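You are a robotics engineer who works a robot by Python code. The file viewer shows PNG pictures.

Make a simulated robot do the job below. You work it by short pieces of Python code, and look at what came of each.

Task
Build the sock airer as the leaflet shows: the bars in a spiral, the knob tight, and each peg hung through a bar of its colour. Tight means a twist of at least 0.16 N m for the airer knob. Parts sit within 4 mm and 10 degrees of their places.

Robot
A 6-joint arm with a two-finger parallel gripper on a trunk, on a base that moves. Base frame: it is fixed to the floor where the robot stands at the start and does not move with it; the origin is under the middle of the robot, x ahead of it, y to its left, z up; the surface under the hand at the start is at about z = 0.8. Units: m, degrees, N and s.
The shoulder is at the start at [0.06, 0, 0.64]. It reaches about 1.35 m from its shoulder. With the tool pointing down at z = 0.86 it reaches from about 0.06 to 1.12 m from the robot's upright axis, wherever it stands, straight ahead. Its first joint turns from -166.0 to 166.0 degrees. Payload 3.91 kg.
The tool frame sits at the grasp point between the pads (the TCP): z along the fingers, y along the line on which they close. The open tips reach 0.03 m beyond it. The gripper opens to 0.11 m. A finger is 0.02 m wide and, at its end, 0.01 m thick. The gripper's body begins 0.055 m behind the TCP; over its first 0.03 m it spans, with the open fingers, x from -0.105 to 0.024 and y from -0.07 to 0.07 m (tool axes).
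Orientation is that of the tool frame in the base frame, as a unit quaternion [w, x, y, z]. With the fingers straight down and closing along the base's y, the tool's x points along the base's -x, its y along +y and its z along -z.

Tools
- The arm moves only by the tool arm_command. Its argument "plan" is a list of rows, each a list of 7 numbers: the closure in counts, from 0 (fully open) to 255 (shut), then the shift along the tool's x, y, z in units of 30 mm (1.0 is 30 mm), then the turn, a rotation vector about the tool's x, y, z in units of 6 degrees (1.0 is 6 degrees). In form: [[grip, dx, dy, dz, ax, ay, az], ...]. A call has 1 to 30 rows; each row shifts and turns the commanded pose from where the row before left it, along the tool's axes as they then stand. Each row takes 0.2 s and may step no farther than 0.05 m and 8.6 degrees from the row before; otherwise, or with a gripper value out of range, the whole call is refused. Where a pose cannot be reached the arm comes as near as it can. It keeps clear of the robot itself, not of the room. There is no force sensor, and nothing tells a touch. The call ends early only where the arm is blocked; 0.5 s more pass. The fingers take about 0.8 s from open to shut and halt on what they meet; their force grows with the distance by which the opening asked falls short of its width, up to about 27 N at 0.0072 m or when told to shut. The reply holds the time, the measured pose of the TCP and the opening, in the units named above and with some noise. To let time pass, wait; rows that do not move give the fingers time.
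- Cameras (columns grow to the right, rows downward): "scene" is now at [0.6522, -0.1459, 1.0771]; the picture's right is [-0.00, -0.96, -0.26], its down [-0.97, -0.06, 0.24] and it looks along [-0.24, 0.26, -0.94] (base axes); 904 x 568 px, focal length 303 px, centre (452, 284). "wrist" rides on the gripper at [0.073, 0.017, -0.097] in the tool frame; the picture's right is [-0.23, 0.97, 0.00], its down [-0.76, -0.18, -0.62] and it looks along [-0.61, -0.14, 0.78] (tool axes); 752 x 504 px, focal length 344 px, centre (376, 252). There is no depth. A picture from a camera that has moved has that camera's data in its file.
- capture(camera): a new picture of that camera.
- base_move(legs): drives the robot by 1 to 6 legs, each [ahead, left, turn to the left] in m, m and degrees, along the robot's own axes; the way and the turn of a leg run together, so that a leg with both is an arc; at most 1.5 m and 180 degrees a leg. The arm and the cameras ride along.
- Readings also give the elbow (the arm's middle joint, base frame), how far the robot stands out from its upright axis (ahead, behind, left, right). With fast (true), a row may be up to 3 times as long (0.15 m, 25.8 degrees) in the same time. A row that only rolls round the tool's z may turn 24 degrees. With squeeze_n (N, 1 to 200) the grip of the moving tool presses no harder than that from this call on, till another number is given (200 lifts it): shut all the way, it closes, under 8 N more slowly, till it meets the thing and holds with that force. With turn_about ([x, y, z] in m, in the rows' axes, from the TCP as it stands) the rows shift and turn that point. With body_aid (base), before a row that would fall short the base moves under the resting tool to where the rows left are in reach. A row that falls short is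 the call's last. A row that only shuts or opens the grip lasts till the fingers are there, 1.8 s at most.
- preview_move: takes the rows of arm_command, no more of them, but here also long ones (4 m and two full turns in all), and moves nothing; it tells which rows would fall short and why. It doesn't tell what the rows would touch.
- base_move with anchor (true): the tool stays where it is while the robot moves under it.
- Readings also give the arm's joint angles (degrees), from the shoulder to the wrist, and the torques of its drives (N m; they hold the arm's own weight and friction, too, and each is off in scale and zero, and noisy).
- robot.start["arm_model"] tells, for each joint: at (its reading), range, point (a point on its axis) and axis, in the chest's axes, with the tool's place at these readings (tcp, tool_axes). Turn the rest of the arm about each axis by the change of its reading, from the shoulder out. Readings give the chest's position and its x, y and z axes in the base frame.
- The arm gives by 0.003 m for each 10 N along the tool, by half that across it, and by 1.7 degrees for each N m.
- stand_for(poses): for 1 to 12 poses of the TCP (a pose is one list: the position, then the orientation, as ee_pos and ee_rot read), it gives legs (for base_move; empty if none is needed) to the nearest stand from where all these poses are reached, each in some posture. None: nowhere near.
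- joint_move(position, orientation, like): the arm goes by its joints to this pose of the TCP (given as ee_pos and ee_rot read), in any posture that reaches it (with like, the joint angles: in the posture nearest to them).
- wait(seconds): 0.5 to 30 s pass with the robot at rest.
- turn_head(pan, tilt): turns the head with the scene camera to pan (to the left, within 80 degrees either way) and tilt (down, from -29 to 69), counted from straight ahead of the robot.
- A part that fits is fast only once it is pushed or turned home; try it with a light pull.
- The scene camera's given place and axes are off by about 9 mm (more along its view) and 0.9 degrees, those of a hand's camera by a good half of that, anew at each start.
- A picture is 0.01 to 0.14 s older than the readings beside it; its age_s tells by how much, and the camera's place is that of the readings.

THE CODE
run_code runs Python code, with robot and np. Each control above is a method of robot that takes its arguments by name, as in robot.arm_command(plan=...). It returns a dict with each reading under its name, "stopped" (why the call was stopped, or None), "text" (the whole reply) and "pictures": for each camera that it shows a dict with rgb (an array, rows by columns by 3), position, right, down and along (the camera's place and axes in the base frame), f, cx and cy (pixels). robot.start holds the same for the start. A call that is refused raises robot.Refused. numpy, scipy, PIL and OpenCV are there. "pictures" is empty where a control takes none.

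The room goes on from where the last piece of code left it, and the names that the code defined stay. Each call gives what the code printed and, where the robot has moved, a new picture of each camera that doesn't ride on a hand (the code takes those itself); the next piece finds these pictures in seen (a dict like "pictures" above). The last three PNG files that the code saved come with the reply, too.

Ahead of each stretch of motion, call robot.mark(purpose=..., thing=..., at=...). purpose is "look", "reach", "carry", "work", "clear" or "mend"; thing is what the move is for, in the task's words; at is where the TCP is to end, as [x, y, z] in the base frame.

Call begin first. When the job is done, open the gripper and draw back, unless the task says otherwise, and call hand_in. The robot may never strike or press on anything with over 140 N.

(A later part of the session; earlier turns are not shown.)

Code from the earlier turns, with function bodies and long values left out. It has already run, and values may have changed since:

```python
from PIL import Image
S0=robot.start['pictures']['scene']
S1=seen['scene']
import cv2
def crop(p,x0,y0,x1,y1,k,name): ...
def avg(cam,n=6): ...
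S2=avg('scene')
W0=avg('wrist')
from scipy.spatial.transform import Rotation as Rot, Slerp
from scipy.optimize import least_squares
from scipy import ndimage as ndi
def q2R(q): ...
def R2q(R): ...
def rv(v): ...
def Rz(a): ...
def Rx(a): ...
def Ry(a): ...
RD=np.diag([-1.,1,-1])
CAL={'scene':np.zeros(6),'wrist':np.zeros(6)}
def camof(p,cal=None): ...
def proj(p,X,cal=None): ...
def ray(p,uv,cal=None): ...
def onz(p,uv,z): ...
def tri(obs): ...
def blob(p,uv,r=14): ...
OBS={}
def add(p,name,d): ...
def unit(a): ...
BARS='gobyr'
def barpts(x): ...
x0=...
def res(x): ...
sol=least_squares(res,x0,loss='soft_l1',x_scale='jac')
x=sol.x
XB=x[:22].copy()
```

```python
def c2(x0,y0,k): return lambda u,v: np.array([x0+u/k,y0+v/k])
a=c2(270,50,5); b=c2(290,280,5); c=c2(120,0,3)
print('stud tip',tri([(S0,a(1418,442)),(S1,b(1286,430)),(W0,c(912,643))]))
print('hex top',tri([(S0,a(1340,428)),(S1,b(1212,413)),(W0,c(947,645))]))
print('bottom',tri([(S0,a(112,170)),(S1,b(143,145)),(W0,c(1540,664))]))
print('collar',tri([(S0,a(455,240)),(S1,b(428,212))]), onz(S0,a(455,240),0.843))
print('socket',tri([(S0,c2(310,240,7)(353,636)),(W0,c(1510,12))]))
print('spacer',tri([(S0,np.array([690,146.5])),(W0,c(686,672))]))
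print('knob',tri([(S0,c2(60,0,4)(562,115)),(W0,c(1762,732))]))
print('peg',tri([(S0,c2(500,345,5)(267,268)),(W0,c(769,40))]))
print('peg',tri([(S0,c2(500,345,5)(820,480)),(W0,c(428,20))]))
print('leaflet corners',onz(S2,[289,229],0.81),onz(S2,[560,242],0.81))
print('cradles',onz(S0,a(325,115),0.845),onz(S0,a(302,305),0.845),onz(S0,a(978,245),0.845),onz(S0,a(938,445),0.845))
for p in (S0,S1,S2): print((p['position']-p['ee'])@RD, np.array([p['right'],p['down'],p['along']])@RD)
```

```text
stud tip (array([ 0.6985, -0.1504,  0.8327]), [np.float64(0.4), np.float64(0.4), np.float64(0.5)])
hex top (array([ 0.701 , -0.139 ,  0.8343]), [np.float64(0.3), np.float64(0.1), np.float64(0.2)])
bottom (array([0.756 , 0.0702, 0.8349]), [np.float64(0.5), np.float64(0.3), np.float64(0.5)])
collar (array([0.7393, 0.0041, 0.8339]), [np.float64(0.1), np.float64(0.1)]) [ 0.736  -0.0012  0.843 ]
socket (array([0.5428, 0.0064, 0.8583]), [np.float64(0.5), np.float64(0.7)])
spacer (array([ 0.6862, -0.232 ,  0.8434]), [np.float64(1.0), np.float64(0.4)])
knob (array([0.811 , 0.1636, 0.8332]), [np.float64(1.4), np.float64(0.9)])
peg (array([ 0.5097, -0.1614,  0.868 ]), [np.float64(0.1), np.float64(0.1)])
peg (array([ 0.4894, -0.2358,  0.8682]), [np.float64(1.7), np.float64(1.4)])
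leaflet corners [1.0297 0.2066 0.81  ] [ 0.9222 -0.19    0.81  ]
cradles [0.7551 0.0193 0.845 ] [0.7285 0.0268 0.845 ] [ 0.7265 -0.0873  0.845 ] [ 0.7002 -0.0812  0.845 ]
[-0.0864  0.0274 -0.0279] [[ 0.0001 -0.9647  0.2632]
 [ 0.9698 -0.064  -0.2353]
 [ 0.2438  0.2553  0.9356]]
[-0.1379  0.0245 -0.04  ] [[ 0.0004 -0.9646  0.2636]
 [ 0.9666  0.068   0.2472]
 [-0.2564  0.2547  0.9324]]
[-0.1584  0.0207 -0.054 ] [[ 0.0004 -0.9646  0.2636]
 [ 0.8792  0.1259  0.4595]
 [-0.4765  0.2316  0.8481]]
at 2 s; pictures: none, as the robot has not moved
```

```python
class St: pass
ST=St(); ST.p=np.array([0.5658,-0.1733,1.0492]); ST.R=RD.copy(); ST.g=0; ST.last=None
def gcount(gap): return float(np.clip(255*(1-gap/0.1102),0,255))
def rows_from(poses,p=None,R=None):
    p=ST.p.copy() if p is None else p; R=ST.R.copy() if R is None else R; rows=[]
    for (q,Q,g) in poses:
        d=R.T@(q-p)/0.03; a=np.degrees(Rot.from_matrix(R.T@Q).as_rotvec())/6
        rows.append([float(g),*map(float,d),*map(float,a)]); p,R=q,Q
    return rows
def path(wps,v=0.04,w=7.5,smooth=True,ease=True):
    # wps: list of (pos,R,grip); flowing path with rounded corners
    P=[ST.p]+[np.array(a[0],float) for a in wps]; RR=[ST.R]+[a[1] for a in wps]; G=[ST.g]+[a[2] for a in wps]
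    T=[0]
    for i in range(1,len(P)):
        vi=wps[i-1][3] if len(wps[i-1])>3 else v
        ang=np.degrees(Rot.from_matrix(RR[i-1].T@RR[i]).magnitude())
        T.append(T[-1]+max(np.linalg.norm(P[i]-P[i-1])/vi,ang/w,1e-3))
    T=np.array(T); L=T[-1]
    if ease and L>2:
        n=int(np.ceil(L+1.2)); sp=np.ones(n); sp[0]=.45; sp[-1]=.35
        if n>4: sp[-2]=.75
        while sp.sum()<L: sp=np.insert(sp,1,1.)
        ts=np.cumsum(sp)/sp.sum()*L
    else:
        n=max(1,int(np.ceil(L-1e-6))); ts=np.linspace(0,L,n+1)[1:]
    ts=np.clip(ts,0,L)
    sl=Slerp(T,Rot.from_matrix(RR)); P=np.array(P); out=[]
    for t in ts:
        q=np.array([np.interp(t,T,P[:,k]) for k in range(3)])
        out.append((q,sl(t).as_matrix(),float(np.interp(t,T,G))))
    return out
def status(r):
    p=np.array(r['ee_pos']); R=q2R(r['ee_rot'])
    e=np.degrees(Rot.from_matrix(R@ST.R.T).as_rotvec())
    print('t',r['time_s'],'pos',p,'err mm',((p-ST.p)*1000).round(1),'err deg',e.round(2),'gap',r['finger_gap'],'stop',r['stopped'])
    print('   q',r['joint angles'],'tau',r['joint torques'])
def run(poses,quiet=False,**kw):
    r=None
    while poses:
        ch,poses=poses[:30],poses[30:]
        r=robot.arm_command(plan=rows_from(ch),**kw); ST.last=r
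        ST.p,ST.R,ST.g=ch[-1][0].copy(),ch[-1][1].copy(),ch[-1][2]
        if r['stopped']:
            print('STOPPED',r['text']); break
    if not quiet: status(r)
    return r
def prev(poses):
    r=robot.preview_move(plan=rows_from(poses[-30:],*( (poses[-31][0],poses[-31][1]) if False else (None,None)))); print(r['text'])
PICS=[]
def snap(cam,n=4):
    rs=[robot.capture(camera=cam) for i in range(n)]
    ps=[q['pictures'][cam] for q in rs]
    p=dict(ps[-1]); p['rgb']=np.mean([q['rgb'].astype(float) for q in ps],0).round().astype(np.uint8)
    for k in ('position','right','down','along'): p[k]=np.mean([q[k] for q in ps],0)
    p['cam']=cam; p['ee']=np.array(ST.last['ee_pos']); p['eR']=q2R(ST.last['ee_rot']); p['cp']=ST.p.copy(); p['cR']=ST.R.copy()
    p['id']=len(PICS); PICS.append(p); return p
def save(p,name): Image.fromarray(p['rgb']).save(name)
def toolR(xdir,zdir):
    z=np.array(zdir,float); z/=np.linalg.norm(z); x=np.array(xdir,float); x=x-z*(x@z); x/=np.linalg.norm(x)
    return np.array([x,np.cross(z,x),z]).T
u=unit(75.3); nrm=unit(-14.7)
Rg=toolR(u,nrm*0.5+np.array([0,0,-0.866]))
pb=np.array([0.756,0.0702,0.834]); G=pb-0.135*u
pre=G-Rg[:,2]*(0.024+0.11)
print(G,pre)
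ps=path([(pre,Rg,gcount(0.045))])
print(len(ps)); prev(ps)
```

```text
[ 0.7217 -0.0604  0.834 ] [ 0.6569 -0.0434  0.95  ]
16
every row is in reach
at 2 s; pictures: scene
```

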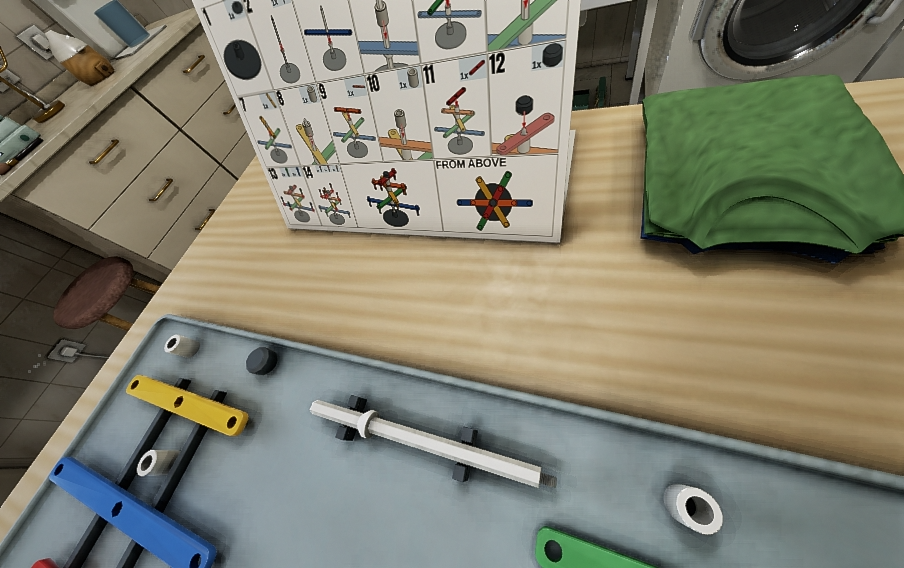

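```python
robot.mark(purpose='look',thing='pole',at=list(ST.p))
r=robot.turn_head(pan=15.3,tilt=28); ST.last=r
S3=snap('scene'); 
robot.mark(purpose='reach',thing='pole',at=list(G-Rg[:,2]*0.024))
r=run(ps)
print(r['text'])
S4=snap('scene'); W4=snap('wrist')
save(S3,'a.png'); save(W4,'b.png')
for p in (S3,S4,W4): print((p['position']-p['ee'])@p['eR'], np.array([p['right'],p['down'],p['along']])@p['eR'])
```

```text
t 8.6 pos [ 0.6581 -0.044   0.9518] err mm [ 1.2 -0.6  1.8] err deg [-0.35 -0.18  0.24] gap 0.0449 stop None
   q [2.0, -8.6, 0.0, 114.3, -9.1, 44.9, 107.2] tau [-0.82, -8.18, -0.69, -14.32, -0.18, -0.86, 0.16]
time_s: 8.6
ee_pos: [0.6581, -0.044, 0.9518]
ee_rot: [0.208, 0.763, 0.592, 0.158]
finger_gap: 0.0449
joint angles: [2.0, -8.6, 0.0, 114.3, -9.1, 44.9, 107.2]
joint torques: [-0.82, -8.18, -0.69, -14.32, -0.18, -0.86, 0.16]
elbow: [0.0154, -0.0003, 1.2317]
joints allow a turn about the tool's z of: [60.0, -280.0]
robot x, y, heading: [0.0012, 0.0036, -0.1]
stands out: [0.703, 0.305, 0.305, 0.305]
chest position: [0.0618, 0.0012, 0.6391]
chest axes: [[1.0, 0.0, -0.0023], [0.0, 1.0, 0.0001], [0.0023, -0.0001, 1.0]]
head pan, tilt: [15.3, 28.0]
[-0.0609  0.0268 -0.0311] [[-0.0001 -0.9646  0.2636]
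 [ 0.8828 -0.124  -0.4531]
 [ 0.4698  0.2326  0.8515]]
[-0.0579  0.0266 -0.0296] [[ 0.0011 -0.9651  0.2618]
 [ 0.8818 -0.1224 -0.4555]
 [ 0.4716  0.2314  0.8509]]
[ 0.073   0.018  -0.0965] [[-0.2283  0.9737  0.0018]
 [-0.7636 -0.1779 -0.6206]
 [-0.604  -0.143   0.784 ]]
at 9 s; pictures: scene, a.png, b.png
```

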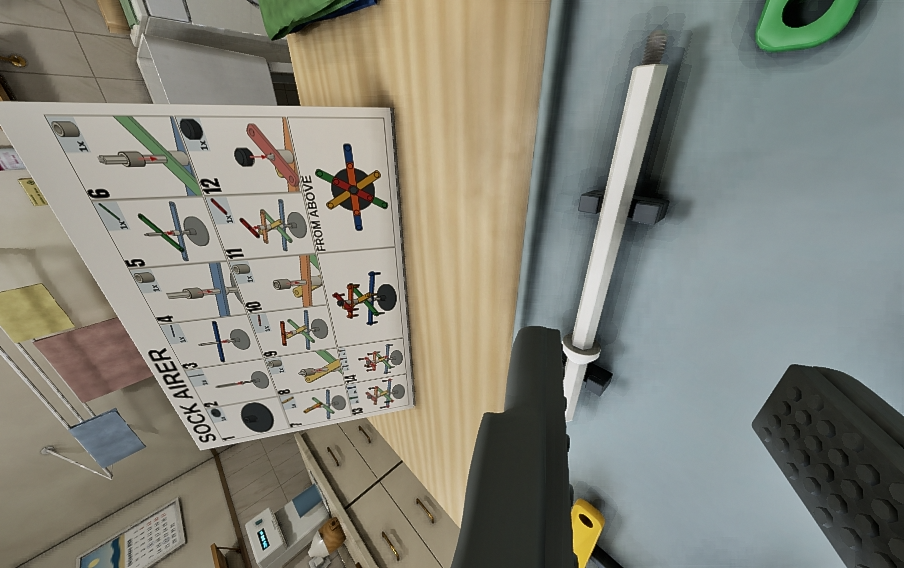

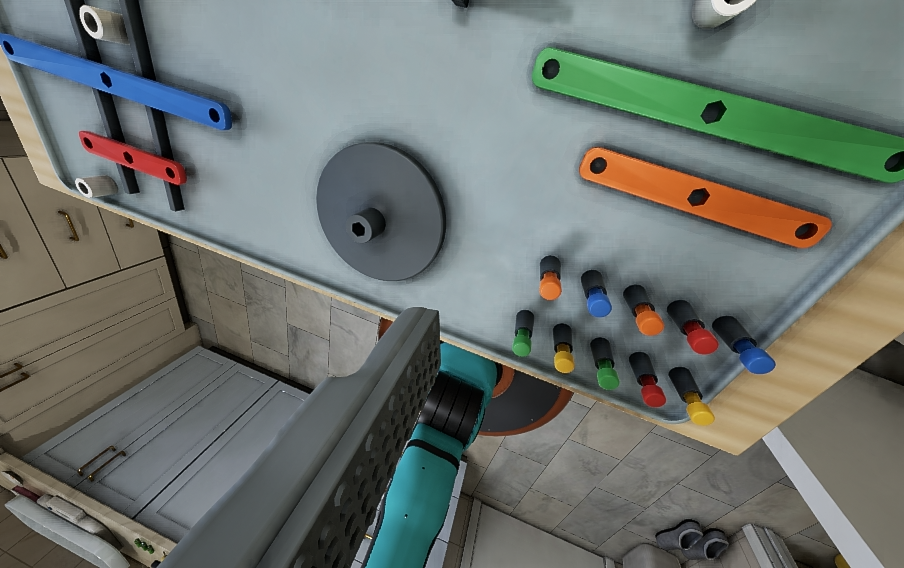

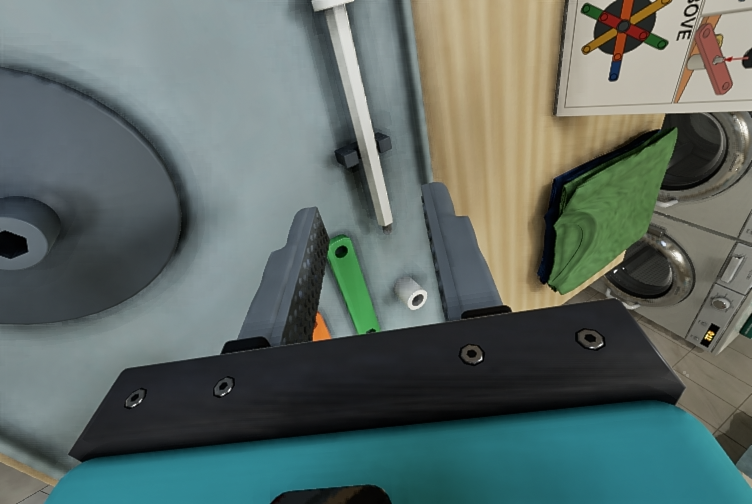

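```python
for i in range(3):
    q=robot.capture(camera='scene'); p=q['pictures']['scene']; print(q.keys(), p['position'],p['along'],p['age_s'])
for i in range(3):
    q=robot.capture(camera='wrist'); p=q['pictures']['wrist']; print(p['position'],p['along'],p['age_s'])
print(r['pictures'].keys(), r['ee_pos'], r['ee_rot'], seen['scene']['position'])
Image.fromarray(np.rot90(S4['rgb'][90:460,0:430],-1)).resize((1110,1290),Image.LANCZOS).save('a.png')
crop(S4,540,10,880,430,3,'b.png'); crop(W4,0,0,450,345,4,'c.png')
```

```text
dict_keys(['stopped', 'text', 'taken', 'pictures']) [ 0.6515 -0.1019  0.9911] [ 0.7258  0.2965 -0.6207] 0.033
dict_keys(['stopped', 'text', 'taken', 'pictures']) [ 0.6515 -0.1019  0.9911] [ 0.7258  0.2965 -0.6207] 0.033
dict_keys(['stopped', 'text', 'taken', 'pictures']) [ 0.6515 -0.1019  0.9911] [ 0.7258  0.2965 -0.6207] 0.033
[0.6444 0.0354 1.0438] [ 0.1112 -0.6564 -0.7461] 0.03
[0.6444 0.0354 1.0438] [ 0.1112 -0.6564 -0.7461] 0.03
[0.6444 0.0354 1.0438] [ 0.1112 -0.6564 -0.7461] 0.03
dict_keys([]) [0.6581, -0.044, 0.9518] [0.208, 0.763, 0.592, 0.158] [ 0.6515 -0.1019  0.9911]
at 9 s; pictures: a.png, b.png, c.png
```

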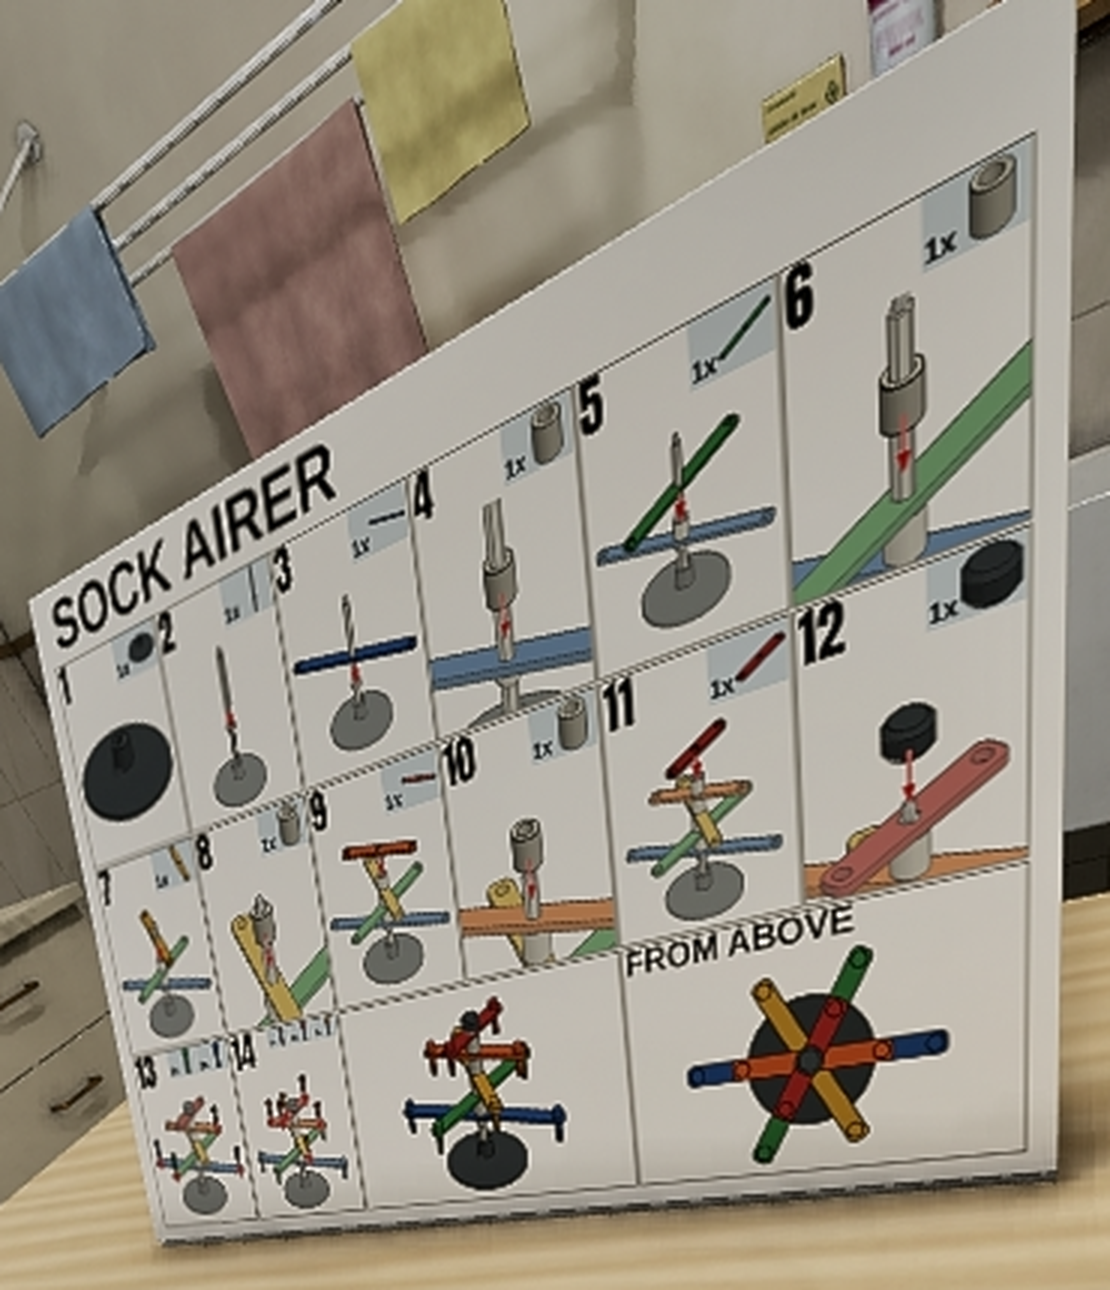

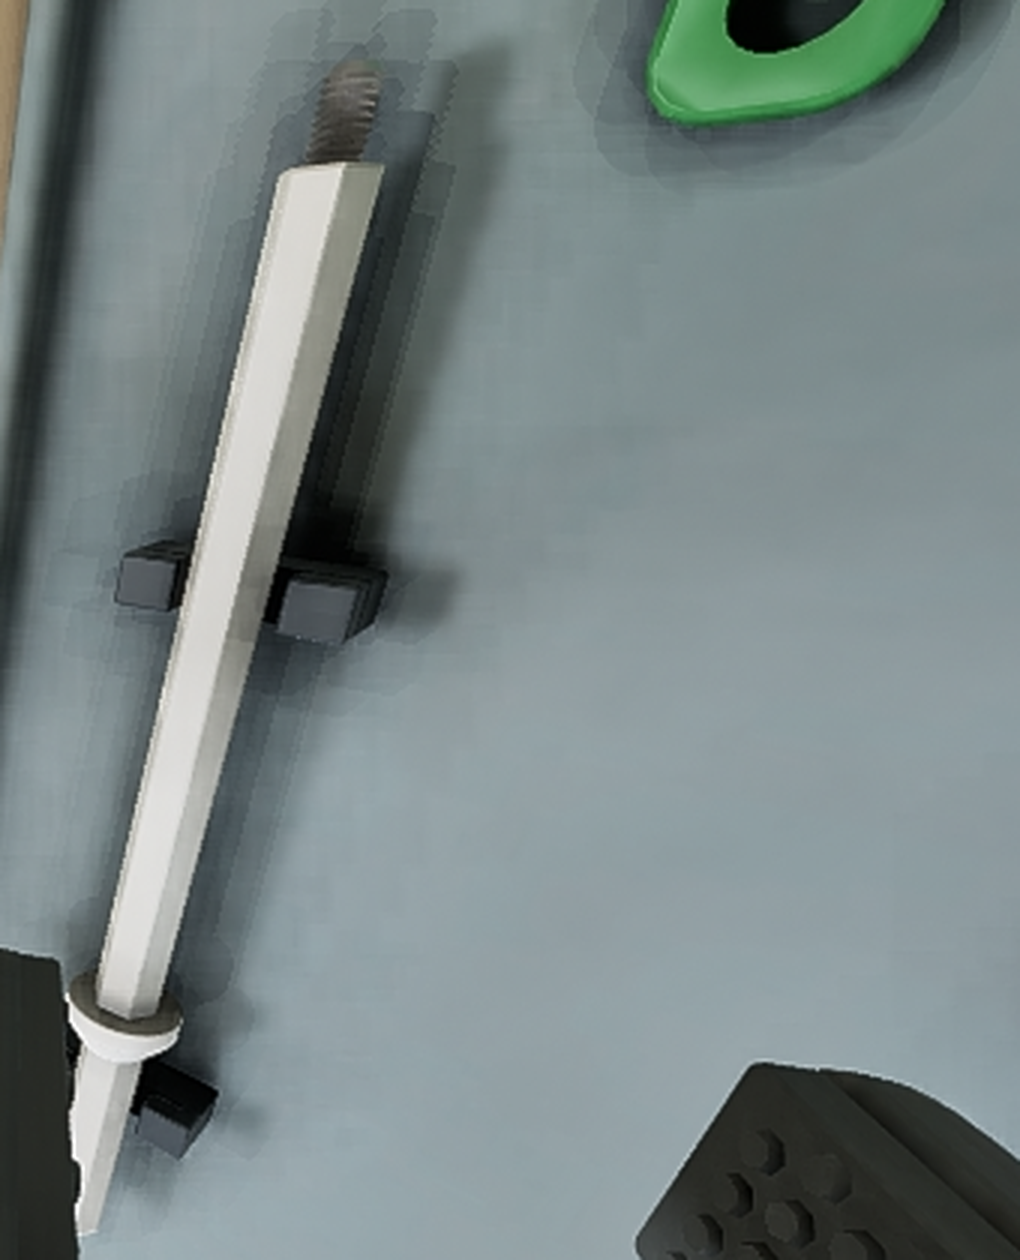

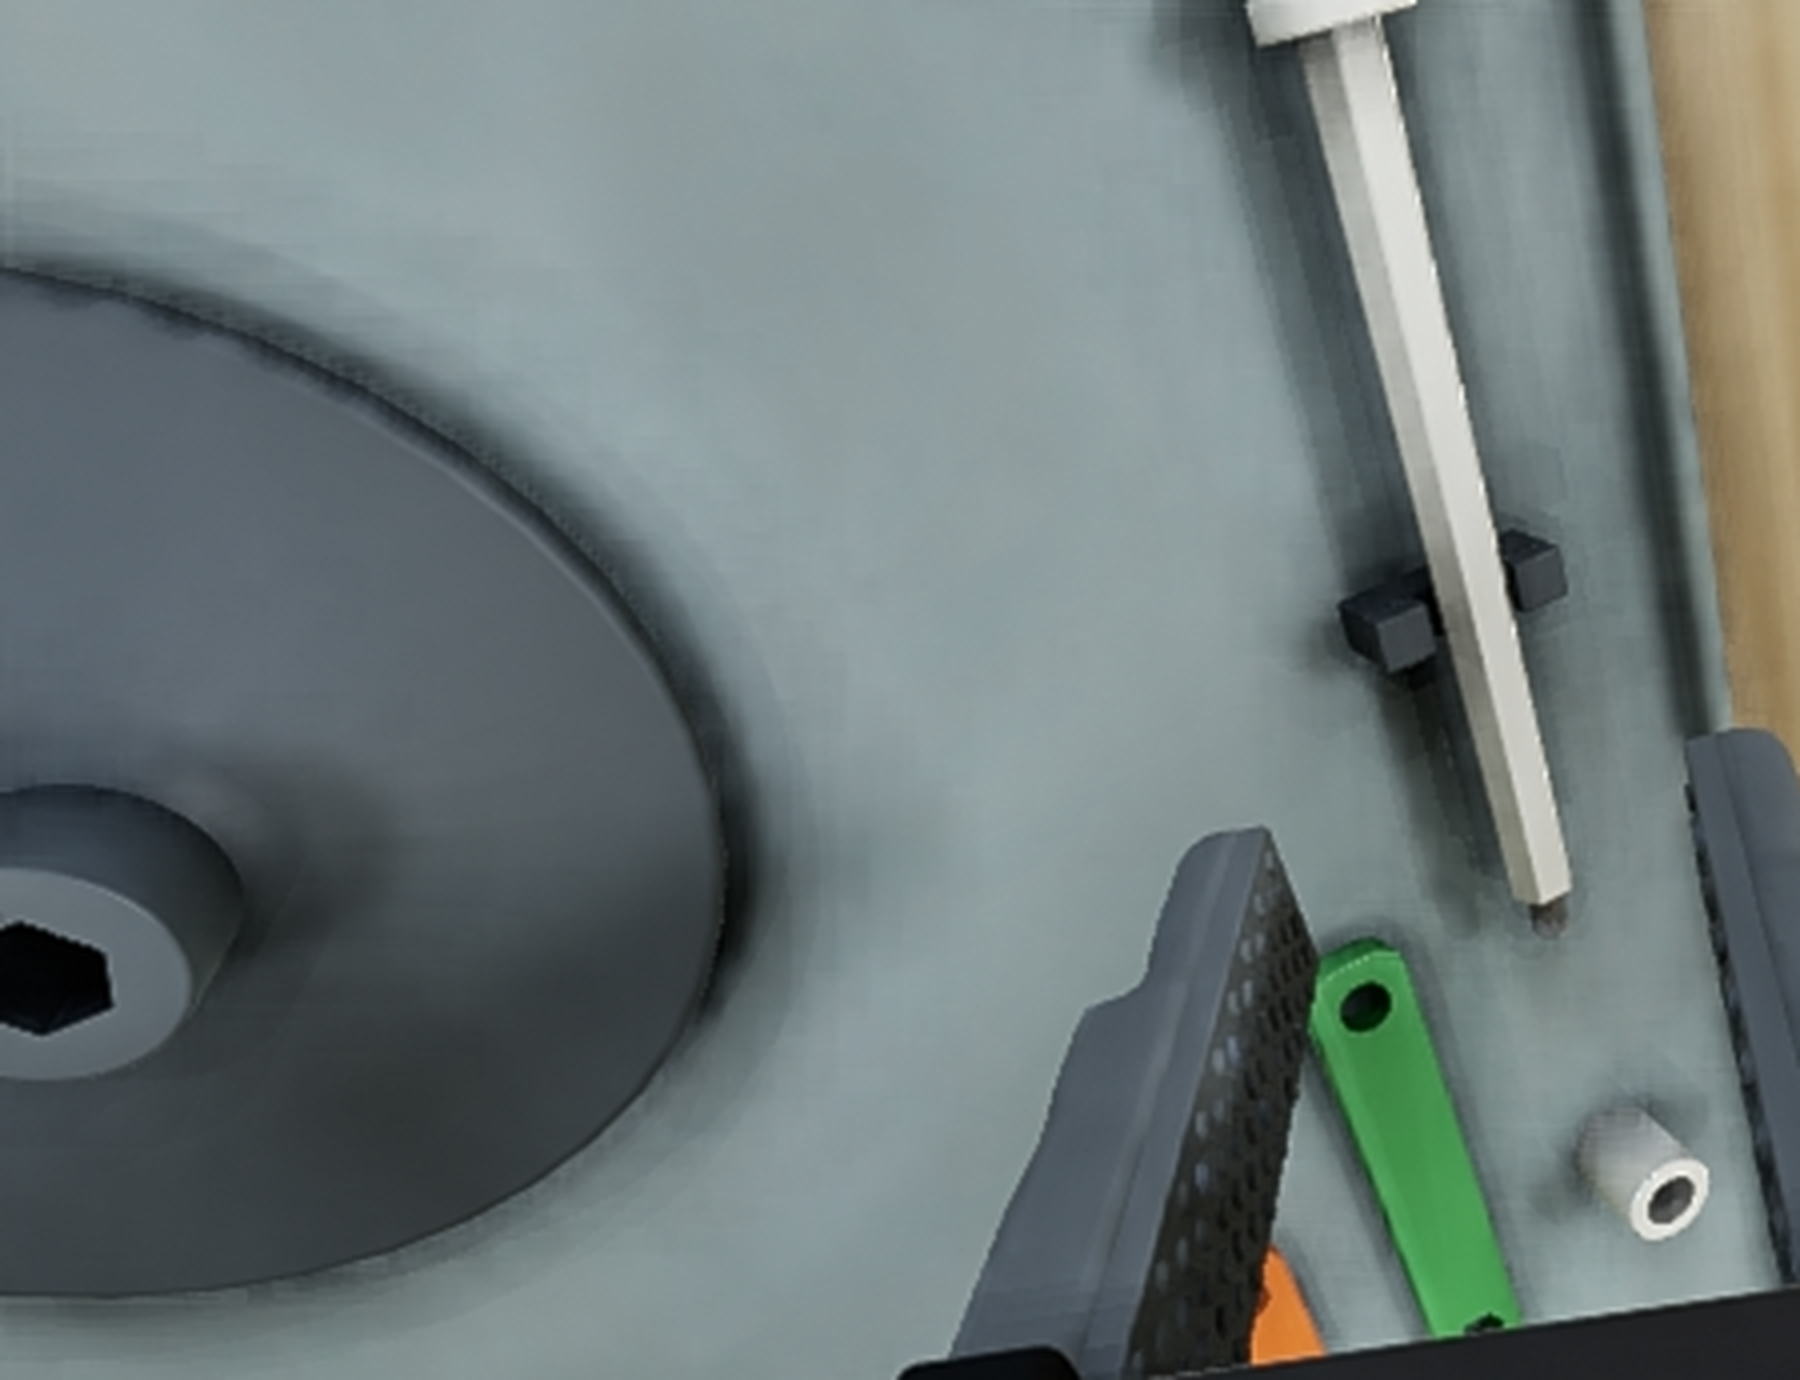

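```python
def given(p):
    R=Rot.from_matrix(np.array([p['right'],p['down'],p['along']]).T).as_matrix(); return np.array(p['position']),R
for s_,w_ in ((S3,W0),(S4,W4)):
    Cs,Rs=given(s_); Cw,Rw=given(w_)
    print(Rw.T@(Cs-Cw), np.degrees(Rot.from_matrix(Rw.T@Rs).as_rotvec()))
print(RD.T@given(W0)[1]); print(W4['eR'].T@given(W4)[1])
print(robot.start['arm_model']['tcp'], np.array(robot.start['chest position'])+np.array(robot.start['chest axes']).T@np.array(robot.start['arm_model']['tcp']))
```

```text
[0.039  0.0573 0.1302] [ 24.0503 -93.6411 137.9991]
[0.0384 0.0569 0.1302] [ 23.9733 -93.5286 137.9657]
[[-0.226  -0.7632 -0.6053]
 [ 0.9741 -0.1767 -0.141 ]
 [ 0.0007 -0.6215  0.7834]]
[[-0.2283 -0.7636 -0.604 ]
 [ 0.9736 -0.1779 -0.1431]
 [ 0.0018 -0.6207  0.7841]]
[0.5027, -0.1726, 0.4132] [ 0.5656 -0.1719  1.051 ]
at 9 s; pictures: none, as the robot has not moved
```

```python
from PIL import ImageDraw
for i,p in enumerate((S0,S1,S2,W0)): p['id']=-1-i
def chan(p,mode):
    key='ch_'+mode
    if key not in p:
        a=p['rgb'].astype(np.float32)
        if mode=='max': c=a.max(2)
        elif mode=='min': c=a.min(2)
        elif mode=='sat': c=a.max(2)-a.min(2)
        else: c=a.mean(2)
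        p[key]=c
    return p[key]
def edges(p,X,Nout,pol,mode='max',r=3.0,thr=6):
    # X: points, Nout: 3D outward normals (tangent = cross with axis given in X pairs); pol=+1: brighter outside
    X,T=X
    a=proj(p,X); t=proj(p,X+1e-4*T)-a; t/=np.linalg.norm(t,axis=1,keepdims=True)+1e-12
    n=np.stack([t[:,1],-t[:,0]],1); o=proj(p,X+1e-4*Nout)-a; n*=np.sign((n*o).sum(1))[:,None]
    s=np.arange(-r-1,r+1.01,0.25); im=chan(p,mode); prof=0
    for dt in (-.6,0,.6):
        q=a[:,None]+n[:,None]*s[None,:,None]+dt*t[:,None]
        prof=prof+ndi.map_coordinates(im,[q[...,1]-.5,q[...,0]-.5],order=1,mode='nearest')/3
    g=ndi.gaussian_filter1d(prof,2.0,axis=1,order=1)*4
    g=np.abs(g) if pol==0 else g*pol
    gi=g[:,4:-4]; k=gi.argmax(1)+4; i=np.arange(len(k))
    y0,y1,y2=g[i,k-1],g[i,k],g[i,k+1]; den=y0-2*y1+y2
    off=np.where(den<-1e-6,0.5*(y0-y2)/np.where(den<-1e-6,den,-1),0)
    d=s[k]+np.clip(off,-1,1)*.25
    H,W=im.shape; C,R=camof(p)
    ok=(y1>thr)&(k>4)&(k<len(s)-5)&(a[:,0]>3)&(a[:,0]<W-3)&(a[:,1]>3)&(a[:,1]<H-3)&((X-C)@R[:,2]>0.01)
    return a+n*d[:,None],n,ok,y1
def circ(c,r,R=np.eye(3),n=24):
    t=np.arange(n)*2*np.pi/n; N=np.stack([np.cos(t),np.sin(t),0*t],1)@R.T; T=np.stack([-np.sin(t),np.cos(t),0*t],1)@R.T
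    return np.asarray(c)+r*N,T,N
def hexa(c,af,R=np.eye(3),m=4):
    # flats face local +x
    t=np.repeat(np.arange(6)*np.pi/3,m); s=np.tile(np.linspace(-.6,.6,m),6)
    N=np.stack([np.cos(t),np.sin(t),0*t],1)@R.T; T=np.stack([-np.sin(t),np.cos(t),0*t],1)@R.T
    return np.asarray(c)+af/2*N+T*(s*af/2/np.sqrt(3))[:,None],T,N
def seg(a,b,N,n=10):
    a,b=np.asarray(a),np.asarray(b); s=np.linspace(0,1,n)[:,None]; T=(b-a)/np.linalg.norm(b-a)
    return a+(b-a)*s,np.tile(T,(n,1)),np.tile(N,(n,1))
def overlay(p,pts,box=None,k=4,name='a.png',extra=None):
    H,W=p['rgb'].shape[:2]
    uv=np.concatenate([proj(p,np.atleast_2d(X)) for X in pts]) if len(pts) else np.zeros((0,2))
    if box is None:
        lo=uv.min(0)-20; hi=uv.max(0)+20; box=(int(max(lo[0],0)),int(max(lo[1],0)),int(min(hi[0],W)),int(min(hi[1],H)))
        k=min(10,1300/max(box[2]-box[0],box[3]-box[1]))
    x0,y0,x1,y1=box
    im=Image.fromarray(p['rgb'][y0:y1,x0:x1]).resize((int((x1-x0)*k),int((y1-y0)*k)),Image.BICUBIC); d=ImageDraw.Draw(im)
    for u_,v_ in uv:
        a,b=(u_-x0)*k,(v_-y0)*k; d.ellipse([a-1.5,b-1.5,a+1.5,b+1.5],fill=(255,0,255))
    if extra is not None:
        for u_,v_ in extra:
            a,b=(u_-x0)*k,(v_-y0)*k; d.ellipse([a-1.5,b-1.5,a+1.5,b+1.5],fill=(0,255,255))
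    if name: im.save(name)
    return im
def sheet(ims,name):
    W=sum(i.width for i in ims); H=max(i.height for i in ims); o=Image.new('RGB',(W,H)); x=0
    for i in ims: o.paste(i,(x,0)); x+=i.width
    o.save(name)
# point-based BA first, with free points
add(S3,'S3',dict(gL=(551,69),gC=(713,111),oL=(598,165),oC=(698,197),oR=(806,231),bC=(106,79),bR=(214,115),rL=(88,143),rC=(128,158),rR=(170,173)))
add(W4,'W4',dict(gL=(341,251)))
add(S4,'S4',dict(yR=(587,521)))
FREE={}
a=c2(540,10,3); c=c2(0,0,4)
def F(k,*o): FREE.setdefault(k,[]).extend([(p,np.array(uv,float)) for p,uv in o])
F('sock',(S0,blob(S0,(360,331))[0]),(S3,blob(S3,(358,229))[0]),(W4,c(30,980)))
F('sp0',(S0,blob(S0,(690,147),22)[0]),(W0,blob(W0,(348,224))[0]),(W4,c(1670,1197)),(S1,(673.5,384.5)))
F('cr_near',(S0,c2(270,50,5)(938,445)),(S1,c2(290,280,5)(840,405)),(S4,a(317,610)),(W4,c(1405,636)))
F('cr_far',(S0,c2(270,50,5)(980,245)),(S1,c2(290,280,5)(880,247)),(S4,a(146,583)),(W4,c(1540,575)))
F('hextop',(S0,c2(270,50,5)(1340,428)),(S1,c2(290,280,5)(1212,413)),(W0,c2(120,0,3)(947,645)))
F('knobleaf',(S1,c2(190,0,4)(1229,364)),(S2,c2(190,0,4)(1212,810)),(S4,(809/3*0+1059/3,460-809/3)),(W4,(623.5,27)))
keys=list(FREE); X0=np.concatenate([tri(FREE[k])[0] for k in keys])
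def res(x):
    cal={'scene':x[22:28],'wrist':x[28:34]}; P=barpts(x); r=[]
    for k,o in OBS.items():
        for p,uv in o: r+=list((proj(p,P[k],cal)-uv)/0.4)
    for i,k in enumerate(keys):
        for p,uv in FREE[k]: r+=list((proj(p,x[34+3*i:37+3*i],cal)-uv)/0.6)
    r+=list(x[22:28]/[.005,.005,.008,.6,.6,.6])+list(x[28:34]/[.003,.003,.005,.35,.35,.35])
    return np.array(r)
sol=least_squares(res,np.r_[XB,CAL['scene'],CAL['wrist'],X0],loss='soft_l1',x_scale='jac'); x=sol.x
print(x[:2],x[2:22].reshape(5,4),x[22:28],x[28:34],np.sqrt(np.mean(sol.fun**2)),sep='\n')
print(np.sqrt(np.diag(np.linalg.inv(sol.jac.T@sol.jac)))[[0,1,2,3,*range(22,34)]])
CAL['scene']=x[22:28].copy(); CAL['wrist']=x[28:34].copy(); XB=x[:22].copy()
for k in keys: print(k,*tri(FREE[k]))
for k,o in OBS.items(): print(k,[np.linalg.norm(proj(p,barpts(XB)[k])-uv).round(1).item() for p,uv in o])
```

```text
S3 gL [551.   69.1] 291
S3 gC [713.7 112.3] 410
S3 oL [598.4 165.6] 223
S3 oC [698.6 197.2] 289
S3 oR [806.4 231.1] 281
S3 bC [106.2  79.8] 107
S3 bR [214.2 115.3] 109
S3 rL [ 88.1 143. ] 62
S3 rC [128.3 157.7] 75
S3 rR [170.3 172.8] 69
W4 gL [341.4 251.9] 125
S4 yR [586.  520.8] 108
[0.8174 0.8288]
[[ 0.629  -0.2443 75.1222  0.1108]
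 [ 0.5743 -0.253  74.3285  0.0752]
 [ 0.6668  0.2926 75.1503  0.1289]
 [ 0.7698  0.2678 75.1128  0.093 ]
 [ 0.5942  0.3133 75.0094  0.0575]]
[-0.0076  0.0051 -0.0016  0.4808 -0.6259  0.2802]
[ 0.0018 -0.0018 -0.0086  0.231   0.0903 -0.3203]
0.452956825224825
[0.0028 0.0023 0.0002 0.001  0.0007 0.0003 0.0007 0.0651 0.0497 0.02   0.0011 0.0019 0.0006 0.236  0.0899 0.093 ]
sock [0.5412 0.0128 0.8554] [np.float64(0.0), np.float64(0.1), np.float64(0.1)]
sp0 [ 0.6867 -0.2287  0.8369] [np.float64(0.7), np.float64(0.3), np.float64(0.2), np.float64(0.7)]
cr_near [ 0.7037 -0.0715  0.8262] [np.float64(0.6), np.float64(0.5), np.float64(0.9), np.float64(0.2)]
cr_far [ 0.7315 -0.0787  0.8264] [np.float64(0.4), np.float64(0.7), np.float64(0.6), np.float64(0.4)]
hextop [ 0.7016 -0.1343  0.8277] [np.float64(0.3), np.float64(0.1), np.float64(0.3)]
knobleaf [ 0.9624 -0.1194  0.8487] [np.float64(0.3), np.float64(0.4), np.float64(0.7), np.float64(1.2)]
gL [0.1, 0.1, 0.1, 0.1, 0.0, 0.4]
gC [0.1, 0.1, 0.2, 0.1]
gR [0.0, 0.1]
oL [0.1, 0.2, 0.2, 0.1]
oC [0.1, 0.2, 0.0]
oR [0.1, 0.0, 0.1]
yL [0.0, 0.0, 0.1]
yC [0.0, 0.0, 0.1]
yR [0.1, 0.1, 0.1, 0.1, 0.2]
bL [0.1, 0.1, 0.0]
bC [0.1, 0.1, 0.2, 0.1]
bR [0.1, 0.2, 0.6, 0.1]
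rL [0.0, 0.0, 0.0]
rC [0.1, 0.1, 0.0]
rR [0.1, 0.1, 0.1]
at 9 s; pictures: none, as the robot has not moved
```

```python
def zoom(p,u,v,h=40,k=8,gain=1.0):
    x0,y0=int(u-h),int(v-h); a=np.clip(p['rgb'].astype(float)*gain,0,255).astype(np.uint8)
    im=Image.fromarray(a).crop((x0,y0,x0+2*h,y0+2*h)).resize((2*h*k,2*h*k),Image.BICUBIC); d=ImageDraw.Draw(im)
    st=10 if h<=50 else 20
    for t in range((x0//st+1)*st,x0+2*h,st): d.line([(t-x0)*k,0,(t-x0)*k,8],fill=(255,255,0)); d.text(((t-x0)*k+2,8),str(t),fill=(255,255,0))
    for t in range((y0//st+1)*st,y0+2*h,st): d.line([0,(t-y0)*k,8,(t-y0)*k],fill=(255,255,0)); d.text((10,(t-y0)*k-5),str(t),fill=(255,255,0))
    return im
sheet([zoom(W0,250,245,gain=1.5),zoom(W0,510,190,gain=1.5)],'a.png')
sheet([zoom(W4,315,230,gain=1.5),zoom(W4,430,205,gain=1.5)],'b.png')
sheet([zoom(S3,425,335,gain=1.5),zoom(S4,545,355,gain=2),zoom(S4,780,400,gain=2)],'c.png')
```

```text
at 9 s; pictures: a.png, b.png, c.png
```

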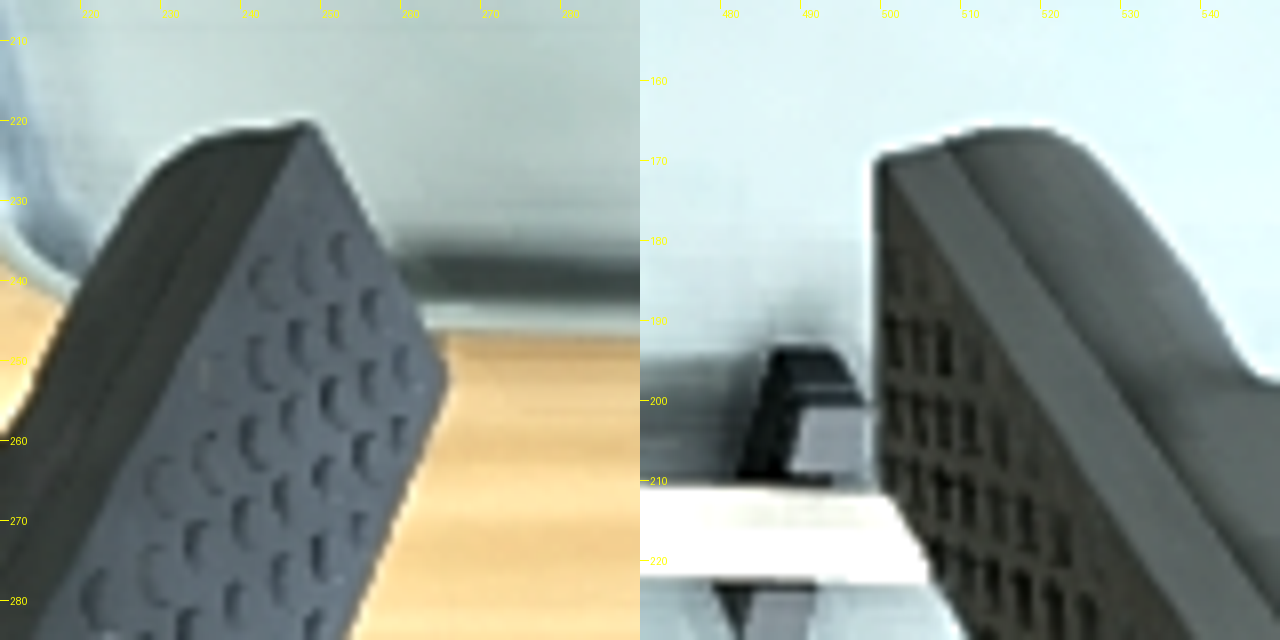

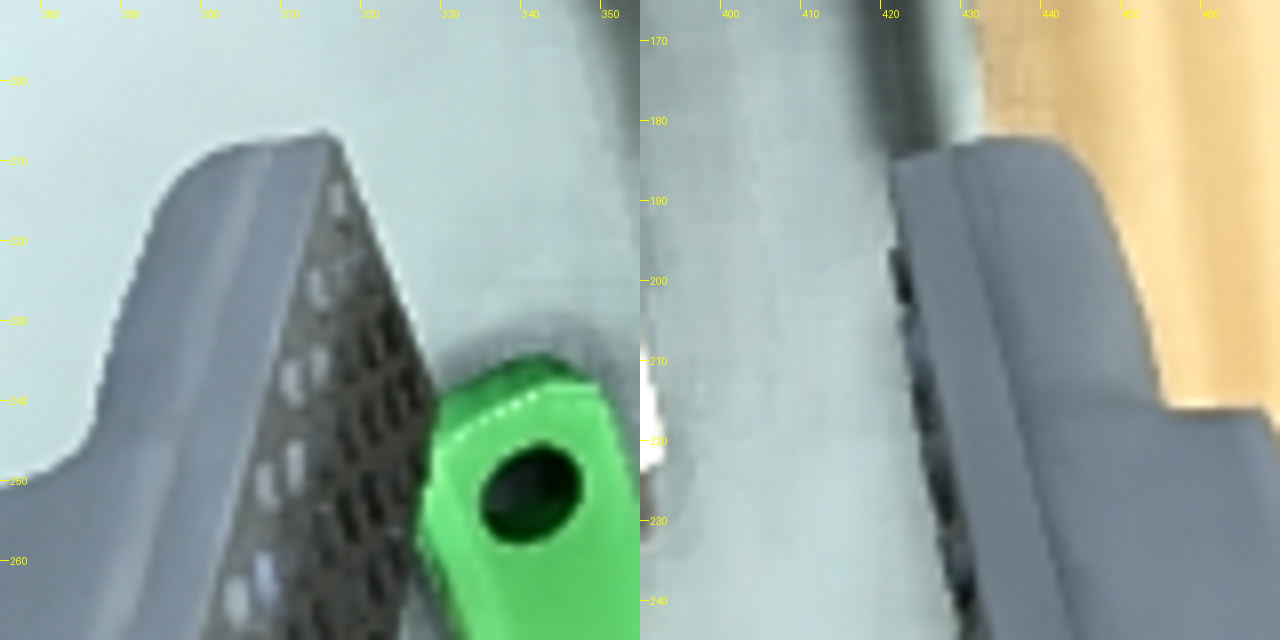

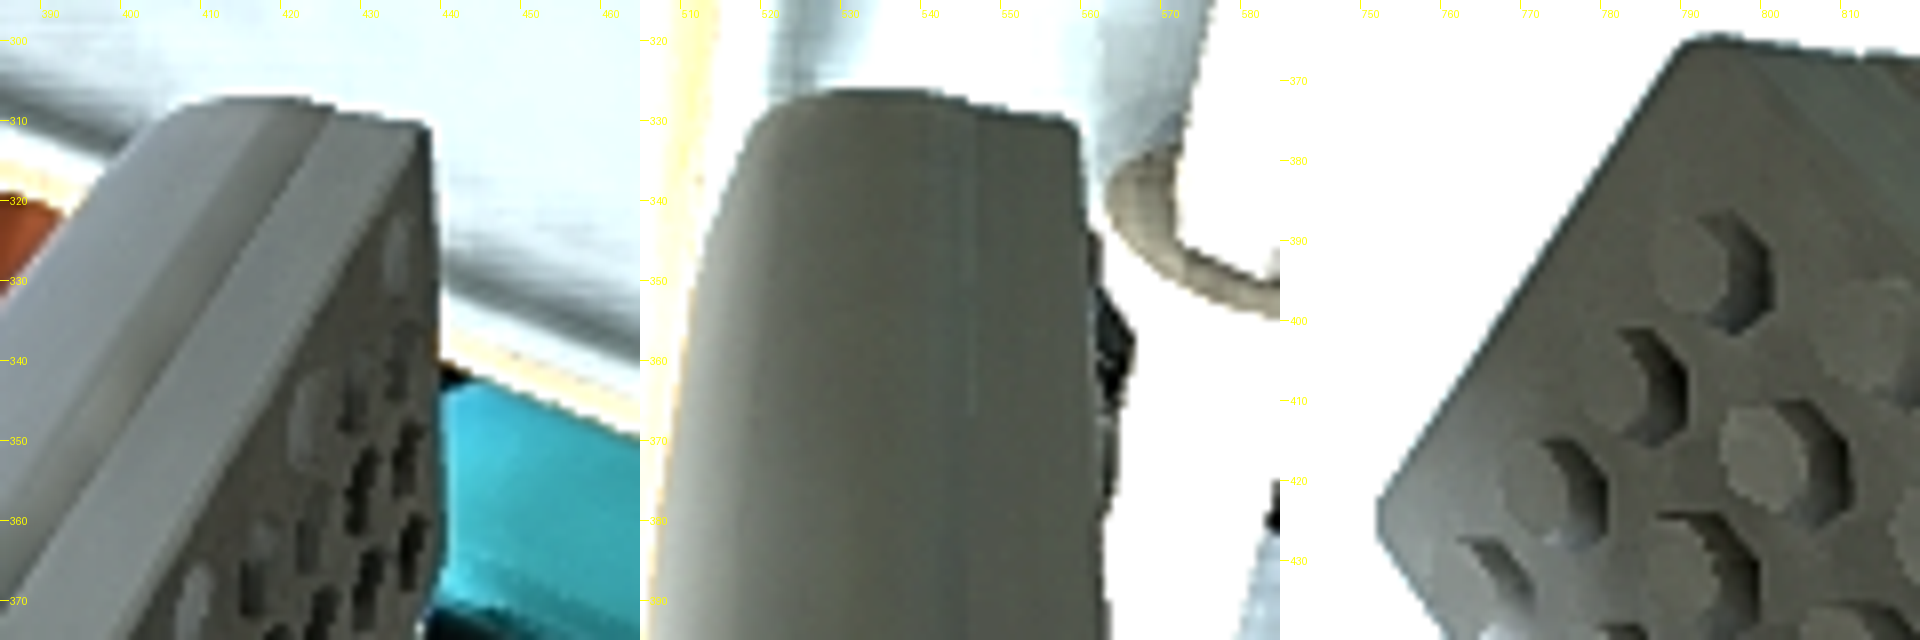

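```python
MR=Rot.from_matrix([RD.T@given(W0)[1],W4['eR'].T@given(W4)[1]]).mean().as_matrix(); MP=np.array([0.073,0.017,-0.097])
def toolpose(w):
    C,R=given(w); T=R@MR.T; return C-T@MP,T
FING=[(W0,W0,.1102,+1,-1,(248.7,219.8)),(W0,W0,.1102,-1,-1,(266.2,251.5)),(W0,W0,.1102,1,1,(499.4,169.6)),
(W4,W4,.0449,1,-1,(316.3,206.2)),(W4,W4,.0449,-1,-1,(329.8,239.5)),(W4,W4,.0449,1,1,(421.6,185.0)),
(S3,W0,.1102,-1,1,(438.8,310.6)),(S3,W0,.1102,1,1,(440.6,365)),(S4,W4,.0449,-1,1,(559.6,329.8)),(S4,W4,.0449,-1,-1,(791,364)),(S4,W4,.0449,1,-1,(751.5,424.3))]
n0=len(x)
def res2(x):
    cal={'scene':x[22:28],'wrist':x[28:34]}; r=list(res(x[:n0])); w,zt,e,ox,oy=x[n0:]
    for p,wp,gap,sx,sy,uv in FING:
        o,T=toolpose(wp); r+=list((proj(p,o+T@[ox+sx*w,oy+sy*(gap/2+e),zt],cal)-uv)/(0.7 if p['cam']=='wrist' else 1.5))
    r+=[(w-.01)/.001,(zt-.03)/.001,(e-.0003)/.0005,ox/.0004,oy/.0004]
    return np.array(r)
sol=least_squares(res2,np.r_[x,.01,.03,0,0,0],loss='soft_l1',x_scale='jac'); y=sol.x
print(y[:2],y[2:22].reshape(5,4),y[22:28],y[28:34],y[n0:],np.sqrt(np.mean(sol.fun**2)),sol.fun[-27:].round(1),sep='\n')
print(np.sqrt(np.diag(np.linalg.inv(sol.jac.T@sol.jac)))[[0,1,2,3,*range(22,34)]])
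CAL['scene']=y[22:28].copy(); CAL['wrist']=y[28:34].copy(); XB=y[:22].copy()
for k in keys: print(k,*tri(FREE[k]))
print(toolpose(W0),toolpose(W4))
```

```text
[0.8166 0.828 ]
[[ 0.6291 -0.2447 75.1245  0.1111]
 [ 0.5743 -0.2534 74.3306  0.0754]
 [ 0.667   0.2935 75.151   0.1292]
 [ 0.7702  0.2686 75.1015  0.0933]
 [ 0.5942  0.3141 75.0101  0.0576]]
[-0.0075  0.005  -0.0014  0.4973 -0.6262  0.278 ]
[ 0.0015 -0.0032 -0.0088  0.0436  0.0978 -0.3243]
[0.0095 0.0302 0.0007 0.0002 0.    ]
0.4716520780732922
[ 0.3 -0.2 -0.2 -0.1  0.2 -0.3  0.8 -0.3  0.   0.1 -1.4  0.3 -0.9  1.  -0.7 -0.2  0.5 -0.2  0.7 -0.4  0.  -0.2 -0.5  0.2  0.8  0.4  0.1]
[0.0012 0.0013 0.0002 0.0005 0.0004 0.0002 0.0003 0.0534 0.0408 0.0195 0.0004 0.0007 0.0004 0.1227 0.0607 0.0709]
sock [0.5409 0.0134 0.854 ] [np.float64(0.1), np.float64(0.0), np.float64(0.1)]
sp0 [ 0.6868 -0.229   0.8363] [np.float64(0.7), np.float64(0.3), np.float64(0.2), np.float64(0.7)]
cr_near [ 0.704  -0.0714  0.8251] [np.float64(0.6), np.float64(0.5), np.float64(0.8), np.float64(0.1)]
cr_far [ 0.7319 -0.0786  0.8254] [np.float64(0.4), np.float64(0.8), np.float64(0.6), np.float64(0.5)]
hextop [ 0.7019 -0.1344  0.827 ] [np.float64(0.3), np.float64(0.2), np.float64(0.3)]
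knobleaf [ 0.9632 -0.1195  0.8479] [np.float64(0.3), np.float64(0.4), np.float64(0.6), np.float64(1.4)]
(array([ 0.5685, -0.1727,  1.0495]), array([[-1.    , -0.0011,  0.0007],
       [-0.0011,  1.    ,  0.0004],
       [-0.0007,  0.0004, -1.    ]])) (array([ 0.6591, -0.0442,  0.9517]), array([[ 0.2504,  0.8369,  0.4868],
       [ 0.9681, -0.2144, -0.1295],
       [-0.004 ,  0.5037, -0.8639]]))
at 9 s; pictures: none, as the robot has not moved
```

```python
def fit(model,x0,pics,sig=None,rs=(4,2.5,1.5,1.5),verbose=True,thr=6):
    x=np.array(x0,float); xp=x.copy(); sig=np.array(sig if sig is not None else np.ones(len(x))*1e3,float)
    for r_ in rs:
        M=[]
        for p in pics:
            L=model(x,p,x); Mp=[]
            for (X,T,N,pol,mode) in L:
                Mp.append(edges(p,(X,T),N,pol,mode,r_,thr))
            M.append(Mp)
        xa=x.copy()
        def f(z,split=False):
            out=[]
            for p,Mp in zip(pics,M):
                o=[np.zeros(0)]
                for (X,T,N,pol,mode),(m,n,ok,g) in zip(model(z,p,xa),Mp):
                    o.append((((proj(p,X)-m)*n).sum(1))[ok])
                out.append(np.concatenate(o))
            if split: return out
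            return np.r_[np.concatenate(out)/0.3,(z-xp)/sig]
        s=least_squares(f,x,loss='cauchy' if r_<3 else 'soft_l1',x_scale=np.minimum(sig,1)); x=s.x
    sd=np.sqrt(np.diag(np.linalg.pinv(s.jac.T@s.jac,rcond=1e-18)))
    if verbose:
        print('  x',x.round(5).tolist(),'\n  sd',sd.round(5).tolist(),'\n  n,mad',[(len(o),float(np.round(np.median(np.abs(o)),2)) if len(o) else None) for o in f(x,True)])
    return x
def prism_sil(p,A,B,Rm,af,xa_ABR,n=20):
    # silhouette edges of a hex prism; Rm: columns (flat normal, other, axis)
    A0,B0,R0=xa_ABR; C,_=camof(p); ax=R0[:,2]; v=(A0+B0)/2-C; side=np.cross(ax,v); side/=np.linalg.norm(side)
    t=np.radians(30+60*np.arange(6)); V=np.stack([np.cos(t),np.sin(t),0*t],1)*af/np.sqrt(3)
    V0=V@R0.T; vp=v-ax*(v@ax); ang=(V0@side)/(np.linalg.norm(vp)+V0@vp/np.linalg.norm(vp)); out=[]
    for k,sg in ((ang.argmax(),1),(ang.argmin(),-1)):
        o=Rm@V[k]; out.append(seg(A+o,B+o,side*sg,n))
    return out
def polegeo(x):
    c=np.array([x[0],-0.03,x[1]]); ax=-(rv([0,0,x[2]])@Ry(-x[3])@[1,0,0]); up=np.array([0,0,1.]); up-=ax*(up@ax); up/=np.linalg.norm(up)
    Rm=np.array([up,np.cross(ax,up),ax]).T@Rz(x[4]); return c,ax,Rm
def polem(x,p,xa):
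    c,ax,Rm=polegeo(x); c0,ax0,R0=polegeo(xa); out=[]
    for s0,s1 in ((-0.035,0.035),(0.06,0.10),(-0.105,-0.08)):
        if s0<-0.1 and p in (): continue
        for e in prism_sil(p,c+ax*s0,c+ax*s1,Rm,x[5],(c0+ax0*s0,c0+ax0*s1,R0),12): out.append((*e,-1,'max'))
    return out
xp_=fit(polem,[0.7297,0.827,75.2,0,0,0.012],[S0,S1,S2,S4,W0,W4],sig=[.01,.01,3,1,2,.002])
sheet([overlay(p,[e[0] for e in polem(xp_,p,xp_)],name=None) for p in (S4,W4)],'a.png')
def footm(x,p,xa):
    c=x[:3]; return [(*hexa(c,x[4],Rz(x[3])),1,'max')]
best=None
for a0 in (0,20,40):
    xf=fit(footm,[0.5409,0.0134,0.854,a0,0.013],[S0,S3,W0,W4],sig=[.005,.005,.005,30,.002])
sheet([overlay(p,[e[0] for e in footm(xf,p,xf)],name=None).resize((450,450)) for p in (S0,S3,W4)],'b.png')
```

```text
x [0.72981, 0.82667, 75.10327, 0.0046, -0.29599, 0.0119] 
  sd [2e-05, 9e-05, 0.01785, 0.07227, 0.61739, 3e-05] 
  n,mad [(72, 0.22), (72, 0.1), (72, 0.09), (62, 0.46), (52, 0.14), (48, 0.14)]
  x [0.54088, 0.01339, 0.85388, 14.72306, 0.01238] 
  sd [9e-05, 6e-05, 0.00013, 1.2705, 9e-05] 
  n,mad [(24, 0.13), (24, 0.14), (15, 0.63), (13, 0.08)]
  x [0.54088, 0.01339, 0.85388, 14.76173, 0.01238] 
  sd [9e-05, 6e-05, 0.00014, 1.26787, 9e-05] 
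  n,mad [(24, 0.13), (24, 0.14), (15, 0.63), (13, 0.08)]
  x [0.54085, 0.01341, 0.85382, 15.08353, 0.0125] 
  sd [8e-05, 6e-05, 0.00012, 1.19019, 9e-05] 
  n,mad [(24, 0.14), (24, 0.14), (15, 0.33), (14, 0.18)]
at 9 s; pictures: a.png, b.png
```

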